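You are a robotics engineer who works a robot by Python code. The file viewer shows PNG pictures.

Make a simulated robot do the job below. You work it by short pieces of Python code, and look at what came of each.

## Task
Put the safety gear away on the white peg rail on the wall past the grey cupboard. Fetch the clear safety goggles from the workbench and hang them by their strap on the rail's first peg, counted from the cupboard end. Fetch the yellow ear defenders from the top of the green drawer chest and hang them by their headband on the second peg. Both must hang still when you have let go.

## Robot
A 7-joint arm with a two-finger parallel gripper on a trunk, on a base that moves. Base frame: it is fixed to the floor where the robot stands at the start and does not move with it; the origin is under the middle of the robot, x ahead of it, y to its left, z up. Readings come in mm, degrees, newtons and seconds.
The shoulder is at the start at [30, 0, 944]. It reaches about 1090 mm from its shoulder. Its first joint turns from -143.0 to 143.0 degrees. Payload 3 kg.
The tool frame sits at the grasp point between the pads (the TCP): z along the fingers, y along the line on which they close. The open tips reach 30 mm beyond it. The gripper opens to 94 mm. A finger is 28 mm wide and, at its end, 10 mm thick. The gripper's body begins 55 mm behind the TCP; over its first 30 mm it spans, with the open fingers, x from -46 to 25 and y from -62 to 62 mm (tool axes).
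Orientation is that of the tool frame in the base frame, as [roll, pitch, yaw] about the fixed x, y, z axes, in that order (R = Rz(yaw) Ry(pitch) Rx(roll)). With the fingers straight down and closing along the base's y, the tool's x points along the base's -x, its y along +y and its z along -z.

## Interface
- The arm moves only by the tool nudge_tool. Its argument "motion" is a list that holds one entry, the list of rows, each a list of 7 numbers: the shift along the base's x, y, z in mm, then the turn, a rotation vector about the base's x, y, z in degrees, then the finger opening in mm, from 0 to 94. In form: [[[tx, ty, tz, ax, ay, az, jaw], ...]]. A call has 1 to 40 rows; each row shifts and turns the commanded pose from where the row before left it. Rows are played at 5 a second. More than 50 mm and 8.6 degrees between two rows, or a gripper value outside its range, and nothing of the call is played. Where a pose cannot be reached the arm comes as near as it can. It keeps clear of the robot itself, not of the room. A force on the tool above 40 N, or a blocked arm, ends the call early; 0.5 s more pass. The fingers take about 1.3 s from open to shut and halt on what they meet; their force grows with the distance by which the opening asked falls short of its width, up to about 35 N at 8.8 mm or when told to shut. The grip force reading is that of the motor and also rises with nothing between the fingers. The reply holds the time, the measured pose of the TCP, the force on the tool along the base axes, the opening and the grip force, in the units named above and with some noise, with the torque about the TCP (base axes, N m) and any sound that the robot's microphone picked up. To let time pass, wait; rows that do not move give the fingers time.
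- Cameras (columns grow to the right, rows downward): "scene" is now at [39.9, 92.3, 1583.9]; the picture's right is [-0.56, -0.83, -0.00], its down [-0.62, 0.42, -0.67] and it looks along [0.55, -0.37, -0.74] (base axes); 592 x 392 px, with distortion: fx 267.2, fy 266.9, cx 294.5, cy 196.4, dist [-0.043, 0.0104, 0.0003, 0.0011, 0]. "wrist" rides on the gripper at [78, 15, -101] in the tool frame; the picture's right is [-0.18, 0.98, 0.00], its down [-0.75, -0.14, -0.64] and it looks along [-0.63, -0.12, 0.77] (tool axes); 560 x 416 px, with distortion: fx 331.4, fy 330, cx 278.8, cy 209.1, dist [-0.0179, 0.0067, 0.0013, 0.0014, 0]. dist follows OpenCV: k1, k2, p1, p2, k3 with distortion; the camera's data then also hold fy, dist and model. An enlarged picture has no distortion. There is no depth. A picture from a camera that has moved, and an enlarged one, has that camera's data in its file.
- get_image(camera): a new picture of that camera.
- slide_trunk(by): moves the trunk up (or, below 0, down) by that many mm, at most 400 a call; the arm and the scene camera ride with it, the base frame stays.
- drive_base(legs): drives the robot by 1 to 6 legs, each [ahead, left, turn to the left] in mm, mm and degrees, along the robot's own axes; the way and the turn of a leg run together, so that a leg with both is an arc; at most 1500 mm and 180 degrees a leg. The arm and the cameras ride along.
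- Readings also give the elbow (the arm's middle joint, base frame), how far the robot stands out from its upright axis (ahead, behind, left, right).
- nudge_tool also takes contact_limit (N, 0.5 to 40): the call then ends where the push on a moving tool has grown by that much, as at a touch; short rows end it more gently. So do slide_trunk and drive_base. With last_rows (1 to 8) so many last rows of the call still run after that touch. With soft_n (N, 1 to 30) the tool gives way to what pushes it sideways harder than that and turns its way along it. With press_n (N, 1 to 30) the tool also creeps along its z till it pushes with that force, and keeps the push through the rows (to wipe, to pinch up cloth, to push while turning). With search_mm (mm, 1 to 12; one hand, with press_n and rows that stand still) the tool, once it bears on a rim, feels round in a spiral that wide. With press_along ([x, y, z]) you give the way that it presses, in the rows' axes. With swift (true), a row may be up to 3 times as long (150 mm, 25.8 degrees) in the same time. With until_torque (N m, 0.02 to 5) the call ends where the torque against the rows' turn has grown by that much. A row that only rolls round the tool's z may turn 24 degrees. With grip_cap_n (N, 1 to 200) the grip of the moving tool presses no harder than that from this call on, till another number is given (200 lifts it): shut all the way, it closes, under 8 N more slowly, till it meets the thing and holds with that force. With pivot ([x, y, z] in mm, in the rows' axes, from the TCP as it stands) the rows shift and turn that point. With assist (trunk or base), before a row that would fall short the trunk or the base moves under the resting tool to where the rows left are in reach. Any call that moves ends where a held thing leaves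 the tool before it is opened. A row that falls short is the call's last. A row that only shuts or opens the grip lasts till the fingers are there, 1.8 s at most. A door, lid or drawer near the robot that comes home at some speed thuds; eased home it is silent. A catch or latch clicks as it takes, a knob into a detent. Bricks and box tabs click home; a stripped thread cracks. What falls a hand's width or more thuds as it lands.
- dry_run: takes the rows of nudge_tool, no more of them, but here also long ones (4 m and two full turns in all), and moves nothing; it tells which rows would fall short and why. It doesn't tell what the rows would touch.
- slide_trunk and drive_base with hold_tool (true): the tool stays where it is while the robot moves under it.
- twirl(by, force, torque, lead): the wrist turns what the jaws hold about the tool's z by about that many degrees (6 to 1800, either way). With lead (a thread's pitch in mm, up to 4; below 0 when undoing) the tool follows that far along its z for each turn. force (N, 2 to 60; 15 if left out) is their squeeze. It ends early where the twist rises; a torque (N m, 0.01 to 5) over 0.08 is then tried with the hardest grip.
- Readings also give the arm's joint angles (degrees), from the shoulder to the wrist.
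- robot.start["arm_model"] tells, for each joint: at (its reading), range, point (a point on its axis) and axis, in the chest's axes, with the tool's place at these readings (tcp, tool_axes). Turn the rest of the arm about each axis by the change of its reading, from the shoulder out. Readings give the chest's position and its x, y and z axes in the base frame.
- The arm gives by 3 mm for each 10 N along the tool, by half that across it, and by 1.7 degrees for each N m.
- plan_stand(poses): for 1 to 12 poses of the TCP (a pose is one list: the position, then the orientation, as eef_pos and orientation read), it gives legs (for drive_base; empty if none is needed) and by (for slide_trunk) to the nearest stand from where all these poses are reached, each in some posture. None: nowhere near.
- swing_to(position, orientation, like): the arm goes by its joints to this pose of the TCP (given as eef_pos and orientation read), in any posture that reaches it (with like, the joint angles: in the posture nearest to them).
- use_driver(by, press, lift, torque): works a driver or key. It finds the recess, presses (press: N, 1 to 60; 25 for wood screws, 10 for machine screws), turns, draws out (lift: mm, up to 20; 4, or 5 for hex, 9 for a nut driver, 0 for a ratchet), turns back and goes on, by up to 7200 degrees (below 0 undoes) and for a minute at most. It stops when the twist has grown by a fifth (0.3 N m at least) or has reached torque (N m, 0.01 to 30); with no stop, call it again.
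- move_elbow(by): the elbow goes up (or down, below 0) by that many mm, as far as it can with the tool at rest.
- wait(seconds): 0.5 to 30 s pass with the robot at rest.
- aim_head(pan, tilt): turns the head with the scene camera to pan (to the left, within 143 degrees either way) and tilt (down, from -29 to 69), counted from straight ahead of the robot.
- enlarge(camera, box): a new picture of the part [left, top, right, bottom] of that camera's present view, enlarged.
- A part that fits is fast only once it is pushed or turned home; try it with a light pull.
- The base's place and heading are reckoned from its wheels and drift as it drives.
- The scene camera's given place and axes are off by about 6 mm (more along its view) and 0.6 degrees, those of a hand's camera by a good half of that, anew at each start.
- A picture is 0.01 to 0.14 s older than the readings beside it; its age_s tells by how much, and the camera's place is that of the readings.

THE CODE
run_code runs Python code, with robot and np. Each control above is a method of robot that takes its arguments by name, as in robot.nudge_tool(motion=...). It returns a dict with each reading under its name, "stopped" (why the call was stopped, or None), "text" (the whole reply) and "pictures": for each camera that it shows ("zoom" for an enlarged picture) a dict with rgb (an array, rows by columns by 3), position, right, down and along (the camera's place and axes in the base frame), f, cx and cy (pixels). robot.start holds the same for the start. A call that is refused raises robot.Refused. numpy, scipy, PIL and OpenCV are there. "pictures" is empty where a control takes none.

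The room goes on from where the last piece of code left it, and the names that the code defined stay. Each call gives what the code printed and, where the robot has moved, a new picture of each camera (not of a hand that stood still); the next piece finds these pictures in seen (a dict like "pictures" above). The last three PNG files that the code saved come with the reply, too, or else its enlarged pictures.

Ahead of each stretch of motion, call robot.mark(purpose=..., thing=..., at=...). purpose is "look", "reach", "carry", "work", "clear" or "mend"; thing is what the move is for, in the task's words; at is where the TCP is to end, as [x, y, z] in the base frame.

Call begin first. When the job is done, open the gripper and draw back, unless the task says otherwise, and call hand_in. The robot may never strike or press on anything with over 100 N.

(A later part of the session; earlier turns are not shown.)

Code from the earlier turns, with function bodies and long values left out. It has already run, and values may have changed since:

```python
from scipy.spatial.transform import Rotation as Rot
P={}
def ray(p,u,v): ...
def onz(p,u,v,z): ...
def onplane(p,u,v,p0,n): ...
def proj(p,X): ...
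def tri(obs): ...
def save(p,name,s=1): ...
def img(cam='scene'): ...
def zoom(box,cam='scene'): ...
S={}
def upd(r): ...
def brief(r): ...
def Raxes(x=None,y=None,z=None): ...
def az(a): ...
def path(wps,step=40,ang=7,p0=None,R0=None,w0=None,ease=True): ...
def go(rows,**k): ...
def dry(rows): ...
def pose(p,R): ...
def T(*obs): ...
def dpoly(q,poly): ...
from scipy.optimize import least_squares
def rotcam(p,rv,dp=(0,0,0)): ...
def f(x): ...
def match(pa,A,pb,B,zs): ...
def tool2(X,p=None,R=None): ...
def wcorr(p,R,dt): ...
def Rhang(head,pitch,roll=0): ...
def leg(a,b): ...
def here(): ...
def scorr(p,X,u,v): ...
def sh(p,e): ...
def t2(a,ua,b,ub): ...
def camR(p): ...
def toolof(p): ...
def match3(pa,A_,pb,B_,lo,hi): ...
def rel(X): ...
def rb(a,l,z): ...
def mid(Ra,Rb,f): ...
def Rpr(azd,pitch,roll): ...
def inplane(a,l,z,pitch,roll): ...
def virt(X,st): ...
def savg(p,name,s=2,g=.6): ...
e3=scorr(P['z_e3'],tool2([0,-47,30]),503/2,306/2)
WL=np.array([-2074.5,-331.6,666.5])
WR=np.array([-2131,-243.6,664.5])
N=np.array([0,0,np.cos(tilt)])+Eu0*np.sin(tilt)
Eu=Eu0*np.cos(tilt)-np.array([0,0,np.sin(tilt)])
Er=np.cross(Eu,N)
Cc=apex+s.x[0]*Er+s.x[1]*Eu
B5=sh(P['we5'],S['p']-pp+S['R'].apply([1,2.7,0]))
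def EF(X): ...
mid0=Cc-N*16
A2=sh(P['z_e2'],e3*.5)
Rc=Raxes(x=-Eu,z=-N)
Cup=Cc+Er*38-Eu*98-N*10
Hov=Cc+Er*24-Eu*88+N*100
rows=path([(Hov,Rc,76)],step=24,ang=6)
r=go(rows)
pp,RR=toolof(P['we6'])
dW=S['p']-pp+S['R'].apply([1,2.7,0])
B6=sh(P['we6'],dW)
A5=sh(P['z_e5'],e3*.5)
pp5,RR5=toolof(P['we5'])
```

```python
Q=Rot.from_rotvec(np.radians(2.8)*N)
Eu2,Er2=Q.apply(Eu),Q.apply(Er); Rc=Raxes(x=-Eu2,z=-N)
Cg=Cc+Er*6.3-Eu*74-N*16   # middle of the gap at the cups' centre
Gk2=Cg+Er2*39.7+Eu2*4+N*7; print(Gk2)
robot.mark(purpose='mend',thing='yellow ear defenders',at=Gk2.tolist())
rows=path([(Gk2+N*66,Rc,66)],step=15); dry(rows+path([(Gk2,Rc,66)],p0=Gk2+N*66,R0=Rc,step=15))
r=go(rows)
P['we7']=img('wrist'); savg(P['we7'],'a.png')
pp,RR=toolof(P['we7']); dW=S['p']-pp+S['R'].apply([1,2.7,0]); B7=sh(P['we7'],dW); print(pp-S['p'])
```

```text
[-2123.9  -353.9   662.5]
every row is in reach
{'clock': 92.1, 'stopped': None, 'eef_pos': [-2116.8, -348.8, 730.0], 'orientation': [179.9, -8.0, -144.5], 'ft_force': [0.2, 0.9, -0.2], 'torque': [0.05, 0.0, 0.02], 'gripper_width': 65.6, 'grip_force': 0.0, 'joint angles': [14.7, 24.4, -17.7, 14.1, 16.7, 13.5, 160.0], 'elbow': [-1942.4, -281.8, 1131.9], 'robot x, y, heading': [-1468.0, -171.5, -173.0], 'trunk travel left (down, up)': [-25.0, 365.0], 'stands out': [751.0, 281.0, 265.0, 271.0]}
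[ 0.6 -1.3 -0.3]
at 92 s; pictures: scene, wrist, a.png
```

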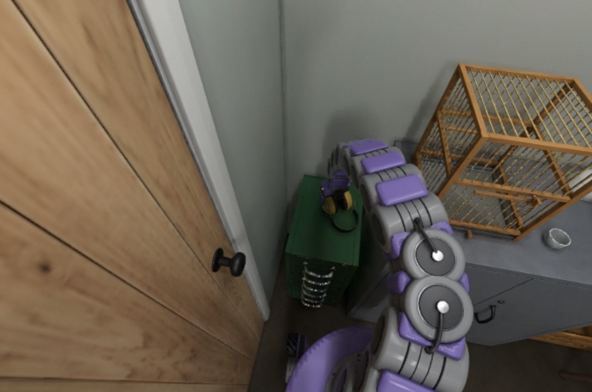

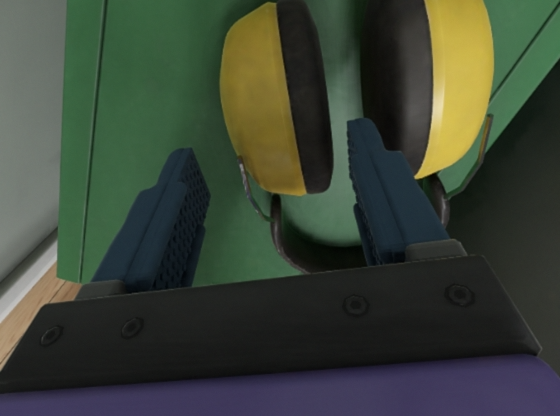

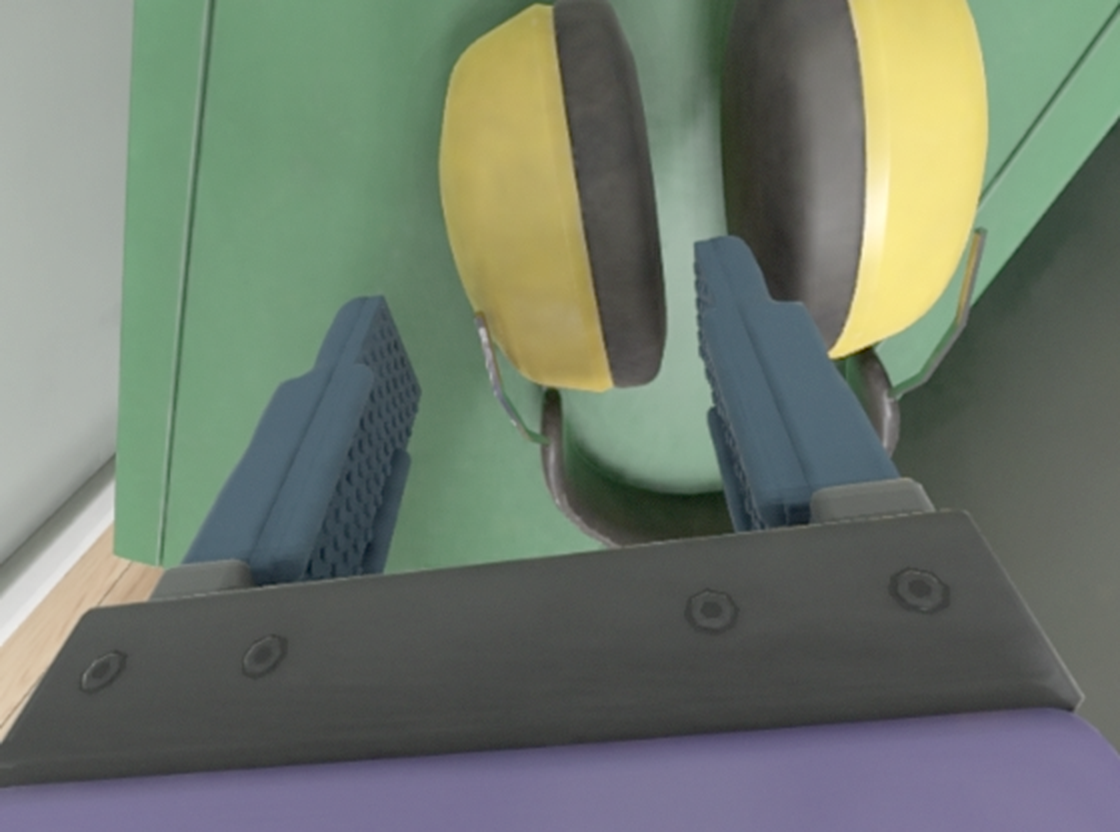

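```python
def TF(p,u,v,zt):
    pp,RR=toolof(p); return RR.inv().apply(onplane(p,u/2-.25,v/2-.25,pp+RR.apply([0,0,zt]),RR.apply([0,0,1]))-pp)
p=P['we7']; zt=(S['p']-Cg)@N; print('mid plane at tool z',zt)
print('tips',TF(p,696,243,30),TF(p,384,296,30))
for n,pts in dict(innerL=[(632,50),(646,120),(657,200),(665,280)],innerR=[(724,60),(722,140),(726,220)],outerL=[(447,90),(440,160),(444,215),(460,275)]).items():
    print(n,[TF(p,u,v,zt) for u,v in pts])
X,res=t2(B6,(440,312),B7,(480,314)); print(X,res,S['R'].inv().apply(X-S['p']))
X,res=t2(A5,(391,326),B7,(480,314)); print(X,res,S['R'].inv().apply(X-S['p']))
print('goal in tool',S['R'].inv().apply(Gk2-S['p']))
```

```text
mid plane at tool z 75.08021542844993
tips [12.8 32.2 30. ] [ 12.8 -37.   30. ]
innerL [array([42.6, 25.9, 75.1]), array([26.2, 27.6, 75.1]), array([ 4.9, 28.4, 75.1]), array([-19.8,  28.6,  75.1])]
innerR [array([36.5, 47.3, 75.1]), array([17.8, 46.3, 75.1]), array([-4.3, 46.7, 75.1])]
outerL [array([ 42.2, -19.7,  75.1]), array([ 26.2, -26.4,  75.1]), array([ 11.5, -29.7,  75.1]), array([ -7.1, -30.4,  75.1])]
[-2120.3  -366.3   709.1] [0.5, 0.5] [  9.9 -12.2  22.5]
[-2112.9  -364.6   693.8] [0.9, 0.9] [  0.9 -15.2  36.7]
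goal in tool [-0.7 -0.2 68.1]
at 92 s; pictures: none, as the robot has not moved
```

```python
tgt=Gk2+Er2*0.5
rows=path([(tgt,Rc,66)],step=12,ease=False)
r=go(rows,contact_limit=5)
P['we8']=img('wrist'); savg(P['we8'],'a.png')
P['z_e6']=zoom([305,175,380,240]); savg(P['z_e6'],'b.png'); print(S['R'].inv().apply(tgt-S['p']))
```

```text
{'clock': 95.4, 'stopped': None, 'eef_pos': [-2123.9, -355.4, 659.6], 'orientation': [179.7, -8.2, -144.4], 'ft_force': [-0.2, 0.7, 0.6], 'torque': [-0.04, 0.04, -0.01], 'gripper_width': 65.6, 'grip_force': 0.0, 'joint angles': [12.3, 28.0, -15.1, 12.4, 6.8, 12.4, 164.6], 'elbow': [-1954.3, -277.5, 1070.4], 'robot x, y, heading': [-1468.0, -171.5, -173.0], 'trunk travel left (down, up)': [-25.0, 365.0], 'stands out': [757.0, 281.0, 265.0, 271.0]}
[-0.5  0.7 -3. ]
at 95 s; pictures: scene, wrist, a.png, b.png
```

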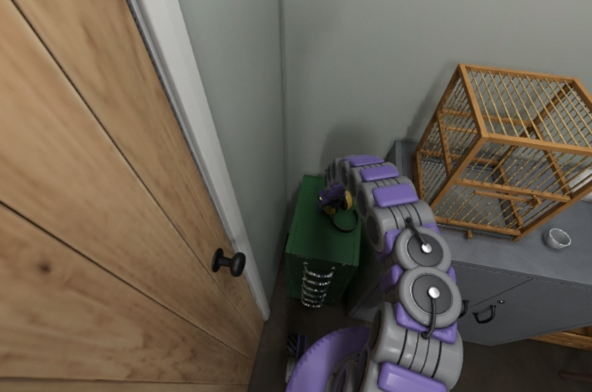

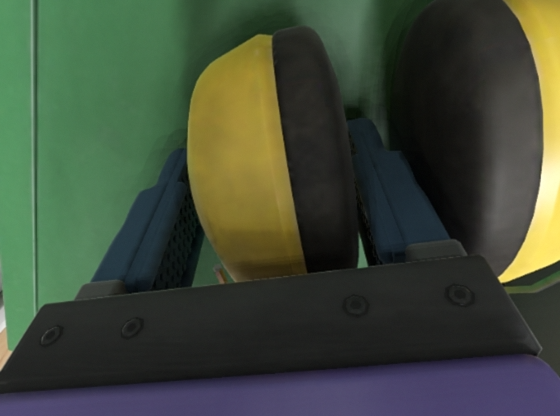

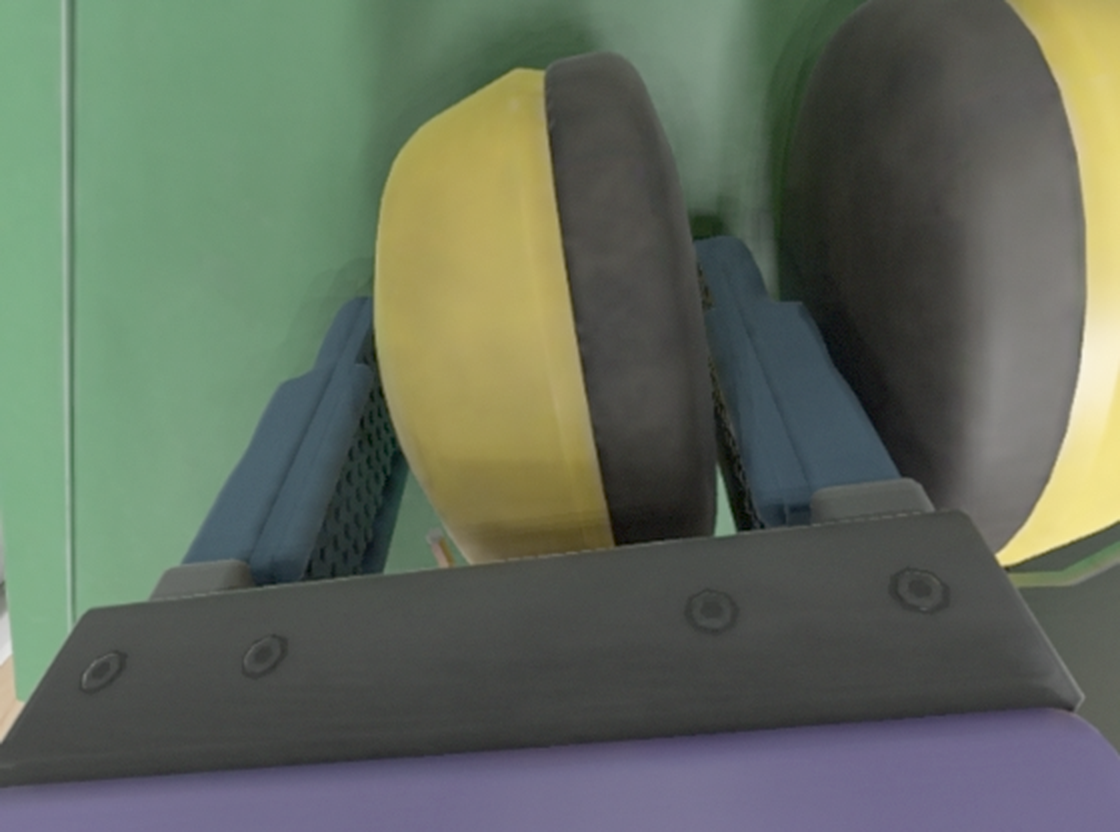

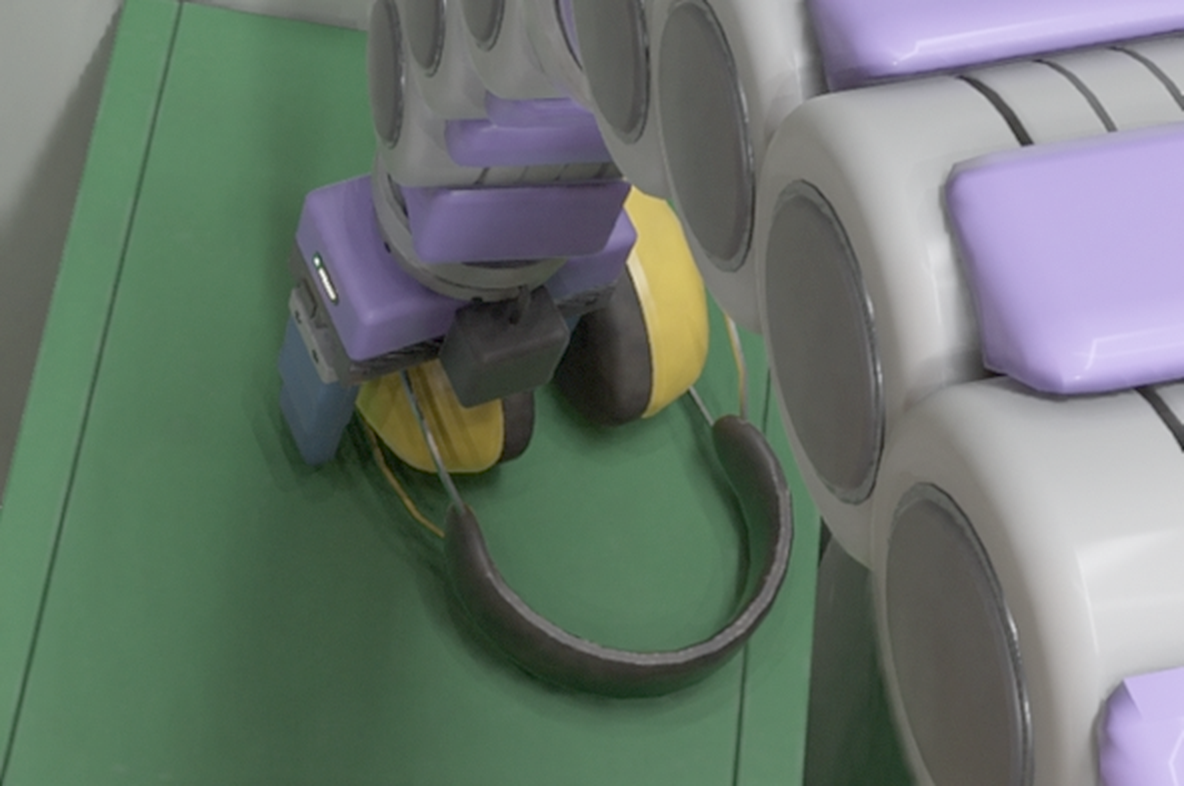

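```python
r=go([[0,0,0,0,0,0,0]])
P['we9']=img('wrist'); G1=S['p'].copy(); R1=S['R']
P['z_e7']=zoom([305,175,380,240])
robot.mark(purpose='carry',thing='yellow ear defenders',at=rb(560,45,1260).tolist())
r=go(path([(G1+[8,2,45],R1,0)],step=15))
P['we10']=img('wrist'); savg(P['we9'],'a.png'); savg(P['we10'],'b.png')
P['z_e8']=zoom([305,170,380,235]); savg(P['z_e8'],'c.png')
```

```text
{'clock': 96.4, 'stopped': None, 'eef_pos': [-2123.8, -355.1, 660.0], 'orientation': [179.5, -8.2, -144.5], 'ft_force': [-0.7, 0.8, 1.3], 'torque': [0.04, 0.07, -0.02], 'gripper_width': 55.1, 'grip_force': 34.4, 'joint angles': [12.1, 28.0, -15.0, 12.4, 6.5, 12.5, 164.8], 'elbow': [-1953.9, -278.0, 1070.2], 'robot x, y, heading': [-1468.0, -171.5, -173.0], 'trunk travel left (down, up)': [-25.0, 365.0], 'stands out': [757.0, 281.0, 265.0, 271.0]}
{'clock': 98.0, 'stopped': None, 'eef_pos': [-2115.5, -351.5, 703.9], 'orientation': [179.7, -8.0, -144.5], 'ft_force': [-1.1, -0.7, -2.7], 'torque': [-0.09, -0.02, 0.01], 'gripper_width': 55.1, 'grip_force': 34.4, 'joint angles': [5.5, 24.8, -10.8, 15.3, 12.2, 11.9, 158.1], 'elbow': [-1950.5, -291.5, 1115.3], 'robot x, y, heading': [-1468.0, -171.5, -173.0], 'trunk travel left (down, up)': [-25.0, 365.0], 'stands out': [748.0, 281.0, 265.0, 271.0]}
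at 98 s; pictures: scene, wrist, a.png, b.png, c.png
```

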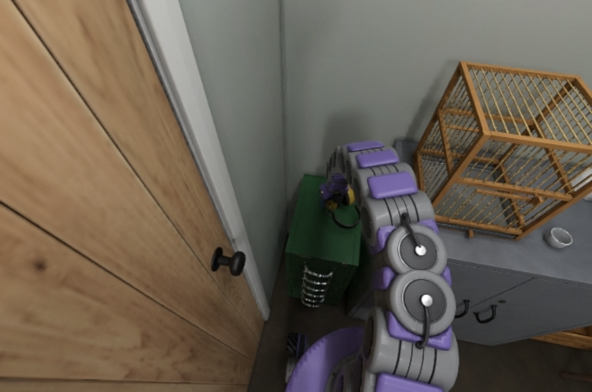

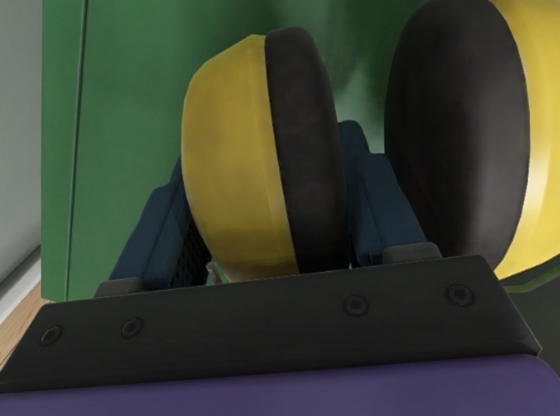

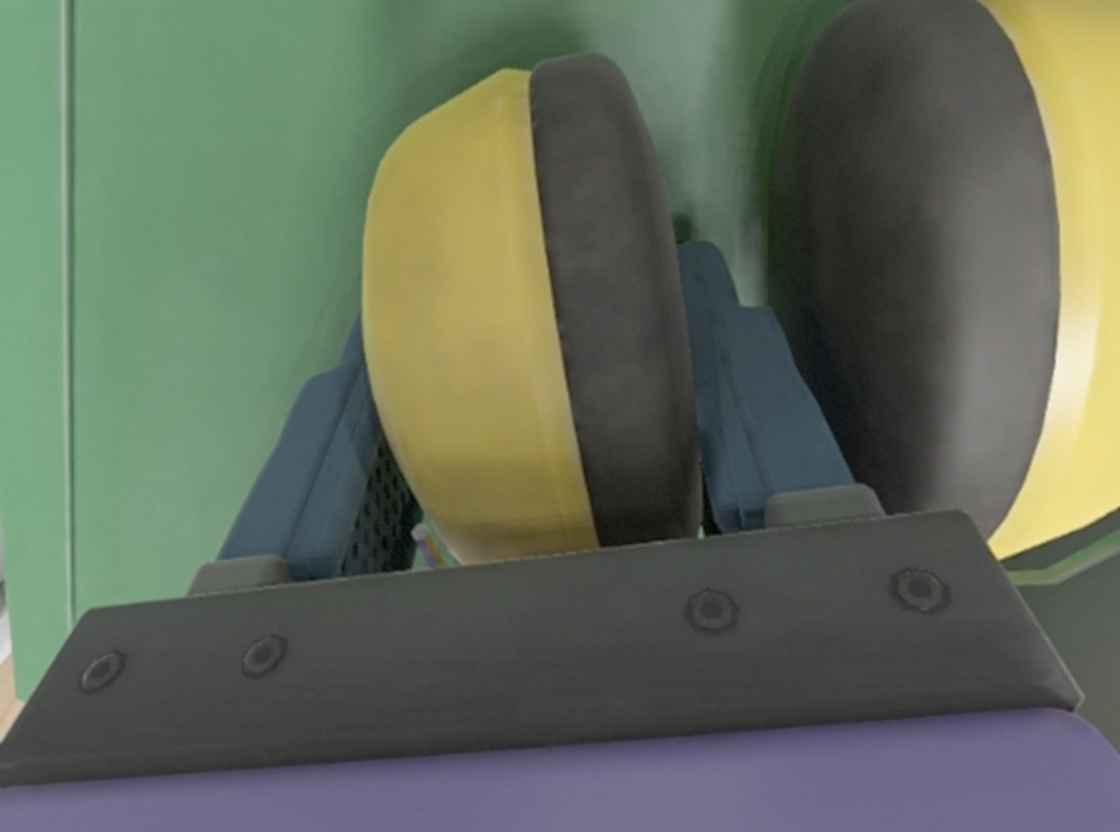

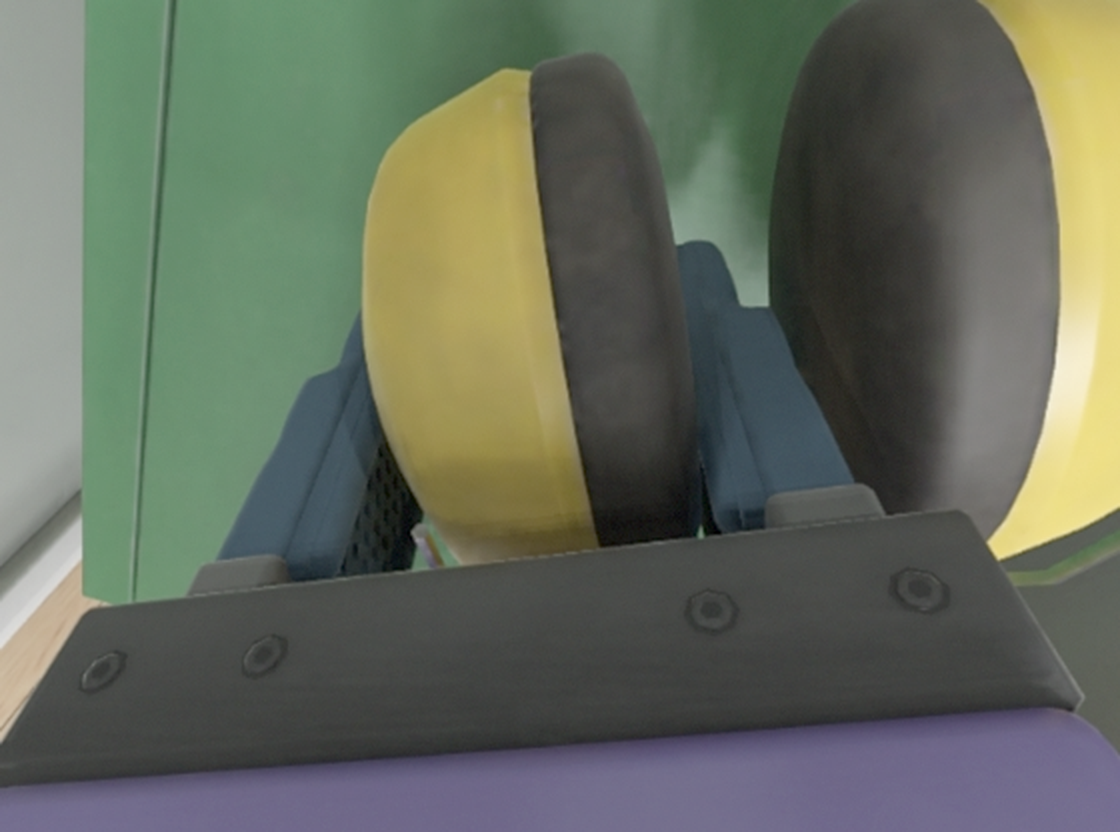

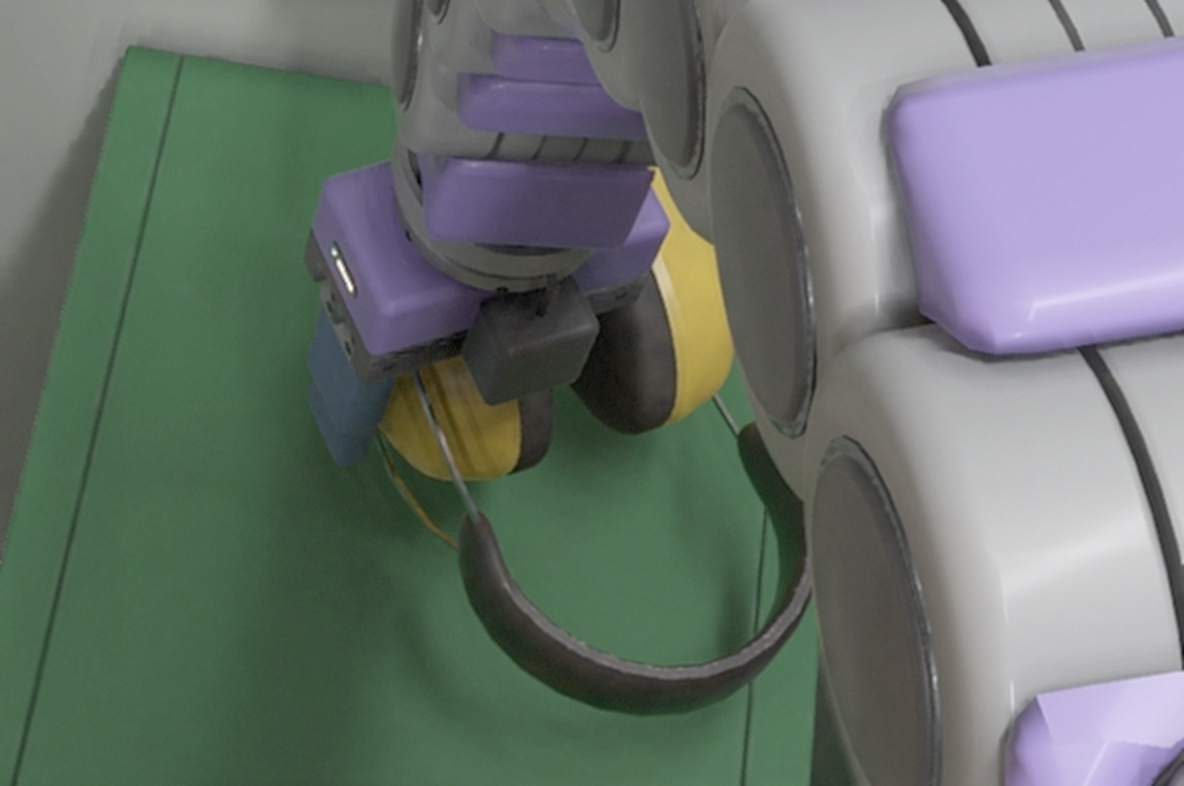

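```python
Cc2=Cg+Eu2*74+N*16
body=np.array([Cc2+Er2*a+Eu2*b+N*c for a,b in ((-68,-110),(68,-110),(-62,10),(62,10),(-35,50),(35,50),(0,60),(-40,-132),(40,-132)) for c in (22,-55)])
bodyT=R1.inv().apply(body-G1); bodyT=np.r_[bodyT,[[100,15,-101],[-46,0,-80],[0,62,-70],[0,-62,-70]]]
h=here()[2]%360
wps=[(*inplane(640,100,790,-82,150),0),(*inplane(615,100,890,-78,112),0),(*inplane(595,95,990,-70,72),0),(*inplane(580,85,1085,-56,34),0),(*inplane(572,70,1170,-38,8),0),(*inplane(568,50,1245,-19,0),0),(*inplane(565,30,1312,-2,0),0)]
print([round(np.degrees((b[1]*a[1].inv()).magnitude())) for a,b in zip([(0,S['R'])]+wps,wps)])
for p_,R__,j in wps:
    X=p_+R__.apply(bodyT); print(X.min(0),X.max(0))
rows=path(wps,step=30,ang=6.5); print(len(rows)); dry(rows)
pe=wps[-1]
dry(rows[:0]+path(wps+[(rb(690,-190,1312),Rpr(h,0,0),0),(rb(780,-190,1312),Rpr(h,0,0),0),(rb(780,-190,1285),Rpr(h,0,0),0)],step=60,ang=12,ease=False))
```

```text
[11, 39, 41, 40, 31, 20, 17]
[-2202.   -406.5   733.3] [-2008.7  -208.4   903.1]
[-2184.4  -437.5   837.4] [-1991.8  -210.4   999.5]
[-2185.5  -438.1   936. ] [-1970.5  -238.6  1079.2]
[-2171.6  -447.5  1020.4] [-1900.9  -258.6  1192.4]
[-2135.   -425.1  1095.1] [-1885.2  -236.2  1296.9]
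[-2102.5  -405.   1172.5] [-1897.4  -215.7  1379.1]
[-2074.1  -384.6  1215.6] [-1919.7  -196.7  1443.2]
34
every row is in reach
every row is in reach
at 98 s; pictures: scene, wrist
```

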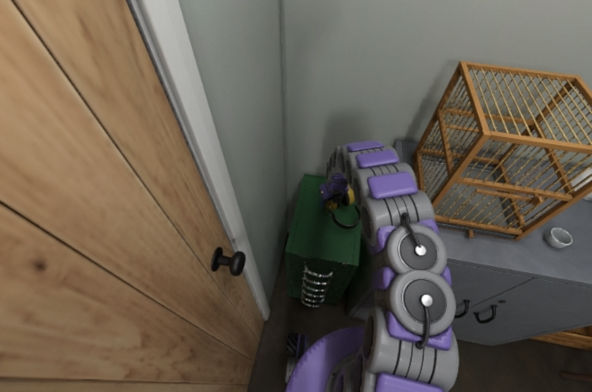

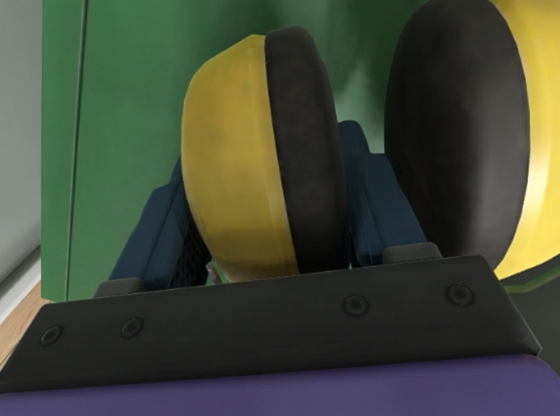

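```python
r=go(rows)
P['we11']=img('wrist')
print('cage left side',onz(P['s14'],520,237,885) if 0 else [onz(seen['scene'],u,v,z) for u,v,z in [(487,135,1243),(462,63,1243),(516,238,885)]])
```

```text
{'clock': 105.8, 'stopped': None, 'eef_pos': [-2025.9, -269.6, 1313.4], 'orientation': [-177.3, 87.9, 12.8], 'ft_force': [-0.9, 0.1, -2.0], 'torque': [0.08, 0.01, -0.01], 'gripper_width': 55.1, 'grip_force': 34.5, 'joint angles': [-1.6, -3.2, -10.1, 34.6, -8.4, -12.7, 26.4], 'elbow': [-1601.4, -247.9, 1438.2], 'robot x, y, heading': [-1468.0, -171.5, -173.0], 'trunk travel left (down, up)': [-27.0, 363.0], 'stands out': [596.0, 282.0, 265.0, 271.0]}
cage left side [array([-1940.4,   -90.8,  1243. ]), array([-2197.4,  -108. ,  1243. ]), array([-1992.5,   193.9,   885. ])]
at 106 s; pictures: scene, wrist
```

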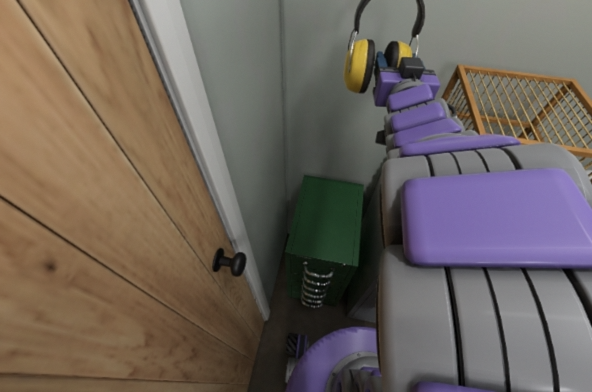

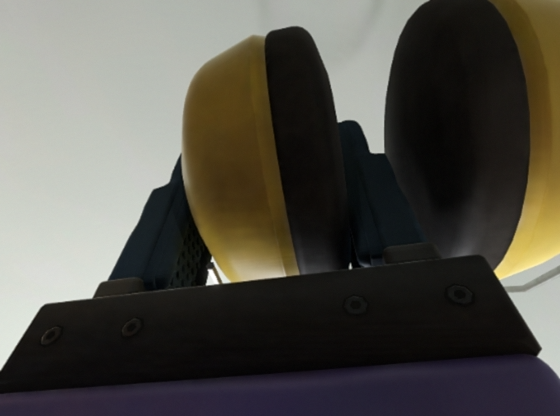

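```python
robot.mark(purpose='carry',thing='yellow ear defenders',at=[-2105,550,1313])
a=here(); a[2]%=360; b=np.array([-1265,-115,186.]); c=np.array([-1290,470,184.]); d=np.array([-1545,615,183.5])
legs=[leg(a,b),leg(b,c),leg(c,d)]; print(legs)
r=upd(robot.drive_base(legs=legs)); brief(r)
r=upd(robot.aim_head(pan=-14,tilt=26)); p=P['s15']=img(); print(p['position']); save(p,'a.png',2)
P['we12']=img('wrist')
```

```text
[[-208.09370947721274, -33.15697829062165, -1.0], [-26.082566235589724, -584.9824908095145, -2.0], [244.97134900486046, -161.3678538588313, -0.5]]
{'clock': 112.3, 'stopped': None, 'eef_pos': [-2115.8, 516.1, 1314.7], 'orientation': [-177.5, 87.9, 9.6], 'ft_force': [0.9, 0.0, -2.1], 'torque': [0.06, 0.01, 0.01], 'gripper_width': 55.1, 'grip_force': 34.7, 'joint angles': [-1.7, -3.2, -10.1, 34.6, -8.3, -12.7, 26.4], 'elbow': [-1691.5, 515.1, 1440.3], 'robot x, y, heading': [-1556.1, 584.2, -175.8], 'trunk travel left (down, up)': [-28.0, 362.0], 'stands out': [596.0, 294.0, 260.0, 270.0]}
[-1613.9   465.   1610.7]
at 114 s; pictures: scene, wrist, a.png
```

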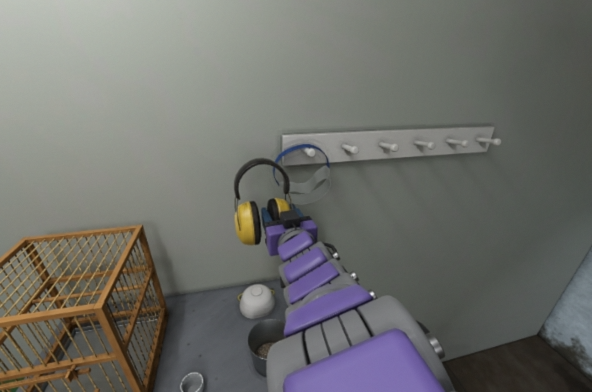

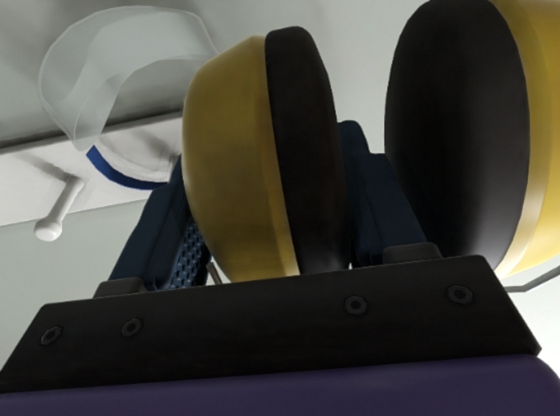

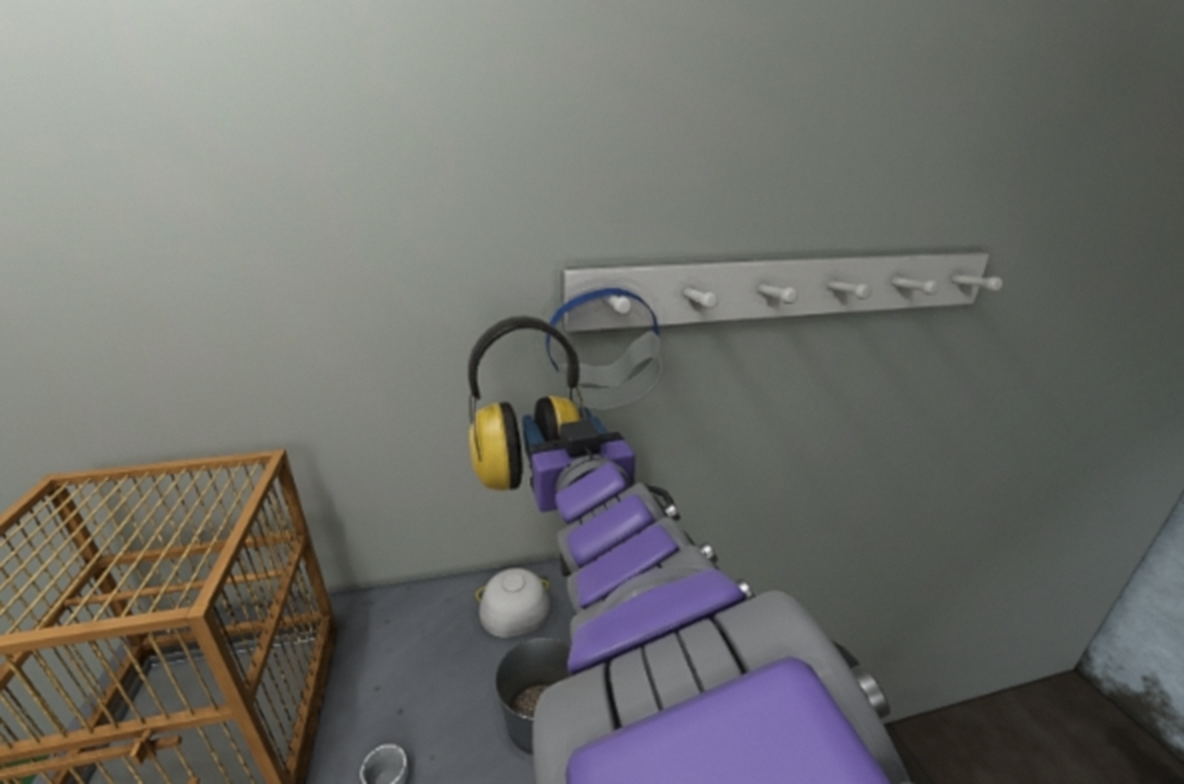

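```python
P['z_r3']=zoom([265,120,405,212]); save(P['z_r3'],'a.png',2)
P['zw12']=zoom([0,0,240,260],'wrist'); savg(P['zw12'],'b.png',g=.8)
P['z_h']=zoom([215,150,345,260]); savg(P['z_h'],'c.png',g=.8)
```

```text
at 114 s; pictures: a.png, b.png, c.png
```

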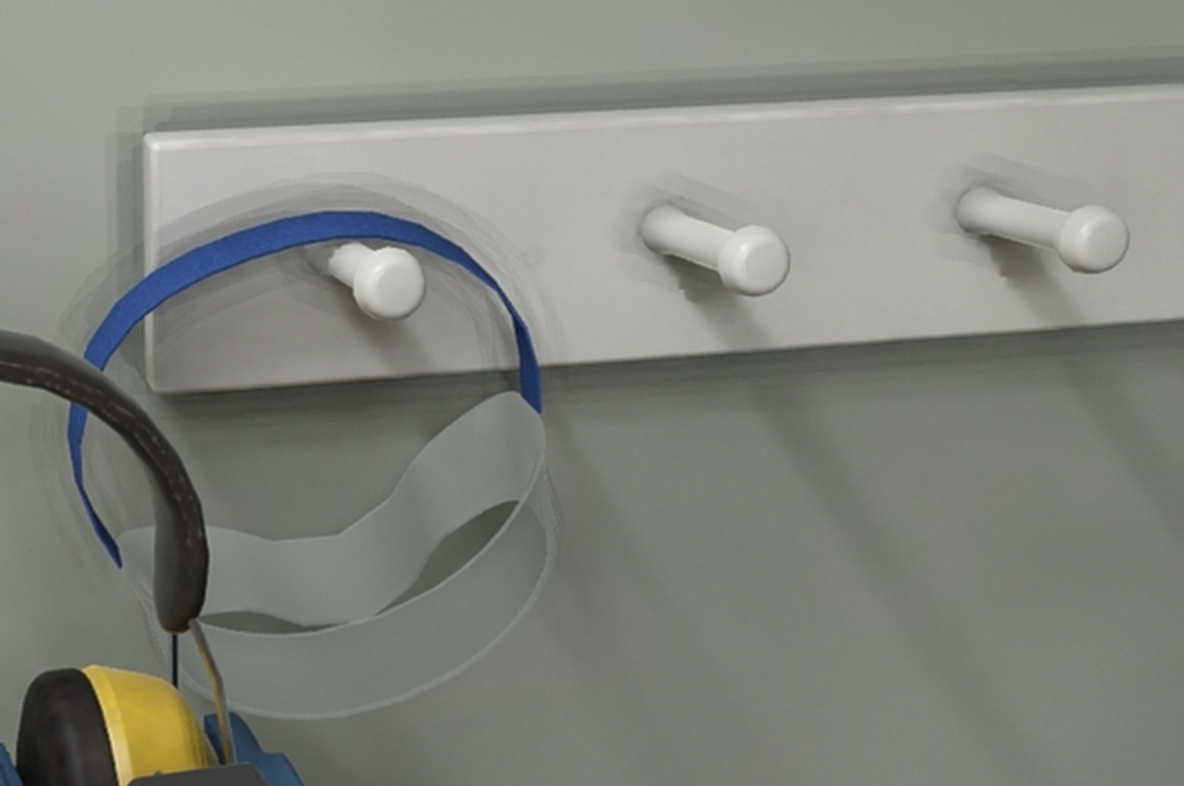

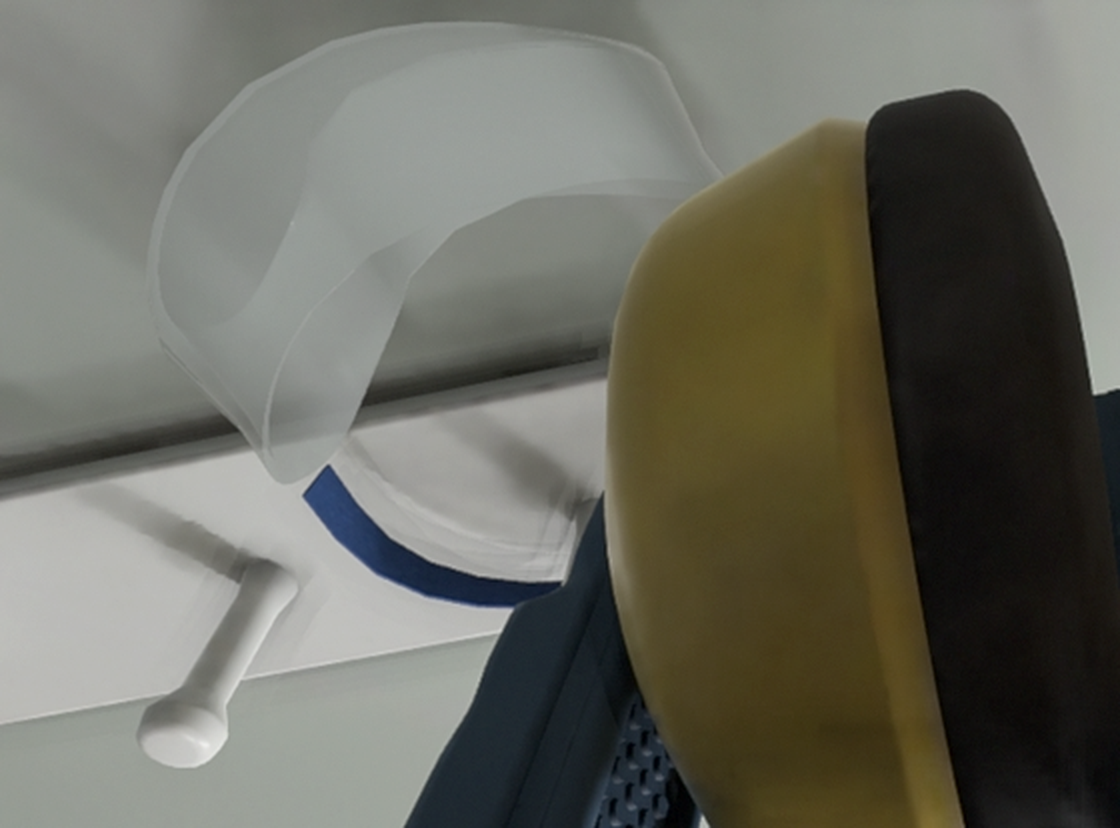

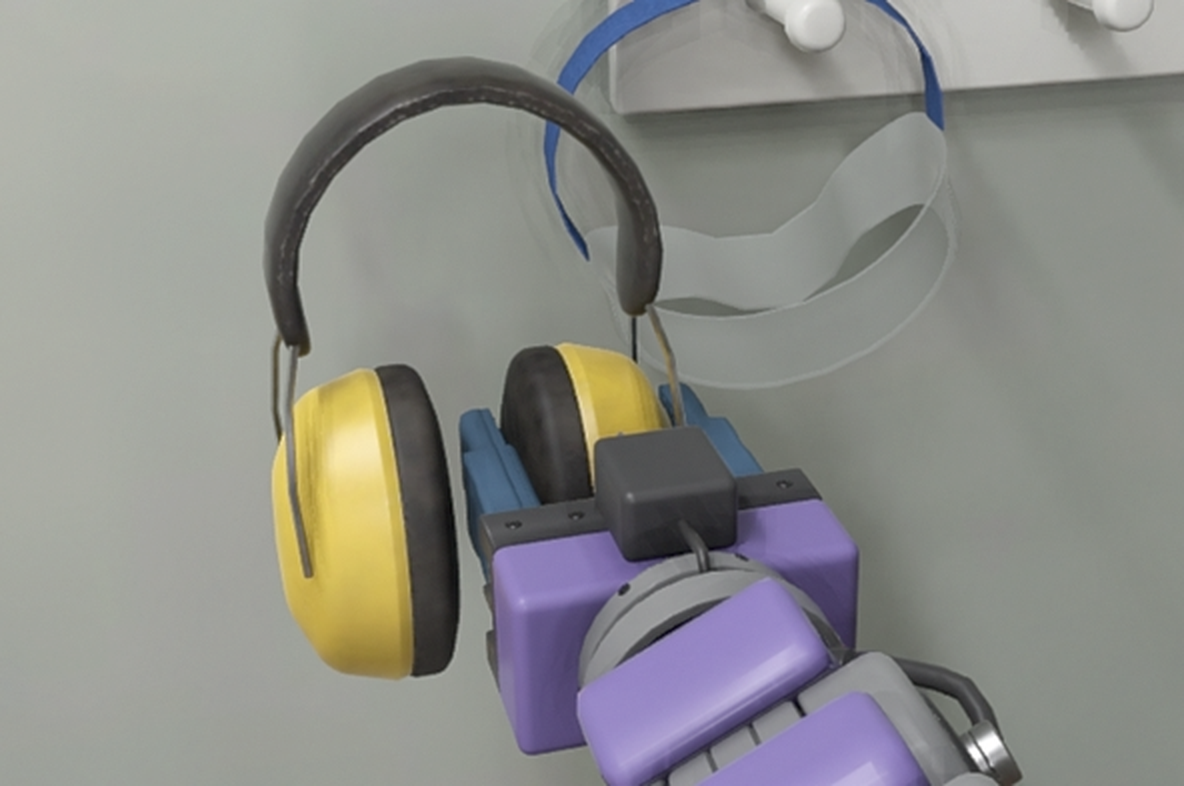

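```python
e4=scorr(P['z_h'],tool2([-14,0,30]),575/2,396/2); print(e4, proj(P['z_h'],tool2([[-14,29,30],[-14,-29,30]]))*2+.5)
pp,RR=toolof(P['we12']); dW=S['p']-pp+S['R'].apply([1,2.7,0]); B=sh(P['zw12'],dW); A=sh(P['z_r3'],e4); H=sh(P['z_h'],e4)
K2n=t2(A,(754,260),B,(182,728)); B2n=t2(A,(665,229),B,(270,585)); print('knob2',K2n,'base2',B2n)
print('strap end near',t2(A,(541,412),B,(303,494)))
K2n,B2n=K2n[0],B2n[0]
for u,v in [(389,284),(754,260),(1093,238)]: print('knob at z',onz(A,u/2,v/2,K2n[2]))
f_=az(183.7); l_=az(273.7)
def PF(X): X=np.atleast_2d(X)-B2n; return np.c_[-X@f_,X@l_,X[:,2]]   # out from the rail's face, to the left, up
print('goggles right edge, two depths')
for dpt in (10,40,65):
    print(dpt,PF([onplane(A,u/2,v/2,B2n-f_*dpt,f_) for u,v in [(520,320),(541,400),(546,440),(562,510),(555,560),(530,620)]])[:,1:].tolist())
print('from the hand view')
for dpt in (0,20,40,60):
    print(dpt,PF([onplane(B,u/2,v/2,B2n-f_*dpt,f_) for u,v in [(148,280),(160,345),(200,390),(280,483)]])[:,1:].round(0).tolist())
# band in hand
zt=(Cc2-G1)@R1.apply([0,0,1]); print('near edge of band at tool z',zt)
edge=[(290,290),(287,245),(305,195),(335,152),(380,117),(430,99),(480,96),(530,106),(575,130),(615,170),(645,220),(657,265)]
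E=np.array([S['R'].inv().apply(onplane(H,u/2-.25,v/2-.25,tool2([0,0,zt]),S['R'].apply([0,0,1]))-S['p']) for u,v in edge]); print(E)
s=least_squares(lambda x:np.hypot(E[1:-1,0]-x[0],E[1:-1,1]-x[1])-x[2],[-70,40,55]); print(s.x,s.fun)
print('model centre',R1.inv().apply(Cc2-G1))
print('cup outer',[S['R'].inv().apply(onplane(H,u/2,v/2,tool2([0,0,zt+16]),S['R'].apply([0,0,1]))-S['p']) for u,v in [(272,500),(285,440),(300,400),(285,610),(400,678)]])
```

```text
[-0.7 -5.3  0.3] [[468.8 408.6]
 [646.6 383.8]]
knob2 (array([-2282.5,   741.8,  1406.1]), [1.2, 1.2]) base2 (array([-2351.9,   736.4,  1397.9]), [0.9, 0.9])
strap end near (array([-2304.7,   680.2,  1350.1]), [0.9, 0.9])
knob at z [-2277.7   618.9  1406.1]
knob at z [-2284.    741.4  1406.1]
knob at z [-2290.    862.9  1406.1]
goggles right edge, two depths
10 [[56.668720800352034, -25.80503155450583], [47.08027696315476, -55.94375933816946], [44.23961488853453, -71.27761060753824], [36.32747864123345, -99.07166468175888], [37.74864921838816, -118.78612212059102], [46.066230126249536, -142.26751040913496]]
40 [[67.98647420302026, -15.682949804565396], [58.80437518820583, -44.544440510343065], [56.08409639430971, -59.228464636091076], [48.507265401194324, -85.84464562080416], [49.868208759464096, -104.72363196105448], [57.833302236200545, -127.20991189672964]]
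65 [[77.41793537191052, -7.24788167961492], [68.57445704241509, -35.04500815382107], [65.95449764912235, -49.18750965988488], [58.6570877011619, -74.82212973667538], [59.96784171036073, -93.0048901614407], [67.6391956611598, -114.6619131363916]]
from the hand view
0 [[22.0, -105.0], [14.0, -86.0], [17.0, -71.0], [24.0, -36.0]]
20 [[36.0, -108.0], [28.0, -91.0], [31.0, -76.0], [38.0, -44.0]]
40 [[50.0, -111.0], [43.0, -95.0], [45.0, -82.0], [51.0, -51.0]]
60 [[64.0, -115.0], [57.0, -100.0], [60.0, -87.0], [65.0, -59.0]]
near edge of band at tool z -11.710085821898232
[[ -79.    87.6  -11.7]
 [ -92.2   87.1  -11.7]
 [-105.8   81.   -11.7]
 [-117.    72.1  -11.7]
 [-125.4   59.4  -11.7]
 [-129.1   45.7  -11.7]
 [-128.6   32.1  -11.7]
 [-124.4   18.5  -11.7]
 [-116.3    6.2  -11.7]
 [-103.4   -4.8  -11.7]
 [ -87.4  -13.2  -11.7]
 [ -73.1  -16.5  -11.7]]
[-77.6  38.5  51.3] [-0.6 -0.3  0.4  0.8  0.6  0.  -0.4 -0.9 -0.9  1.3]
model centre [-70.2  40.8 -11.7]
cup outer [array([-6.7, 98.2,  4.3]), array([-25.7,  92.5,   4.3]), array([-37.8,  87. ,   4.3]), array([31.4, 98.1,  4.3]), array([62.7, 65.5,  4.3])]
at 114 s; pictures: none, as the robot has not moved
```

```python
Rq=Rpr(183.7,-4,0)
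seat=B2n-f_*36+[0,0,4.3+6.7]
crown=np.array([-124,39.5,4.3])
He=seat-Rq.apply(crown); print(He)
ins=He-l_*16-f_*6+[0,0,30]
pre=ins-f_*92
robot.mark(purpose='carry',thing='yellow ear defenders',at=He.tolist())
rows=path([(pre,Rq,0)],step=30)
dry(rows+path([(ins,Rq,0),(He,Rq,0)],p0=pre,R0=Rq))
r=go(rows)
P['we13']=img('wrist'); savg(P['we13'],'b.png',g=.8)
P['z_r4']=zoom([270,115,420,225]); savg(P['z_r4'],'a.png',g=.8)
```

```text
[-2305.6   779.   1285.5]
every row is in reach
{'clock': 117.1, 'stopped': None, 'eef_pos': [-2209.0, 803.6, 1313.7], 'orientation': [-179.3, 86.1, 4.5], 'ft_force': [-1.1, 1.2, -3.0], 'torque': [0.1, 0.02, -0.03], 'gripper_width': 55.1, 'grip_force': 35.0, 'joint angles': [26.5, 5.0, 13.1, 25.4, -73.8, -9.7, 40.3], 'elbow': [-1769.7, 767.6, 1421.0], 'robot x, y, heading': [-1556.0, 584.3, -175.8], 'trunk travel left (down, up)': [-36.0, 354.0], 'stands out': [667.0, 292.0, 260.0, 326.0]}
at 117 s; pictures: scene, wrist, b.png, a.png
```

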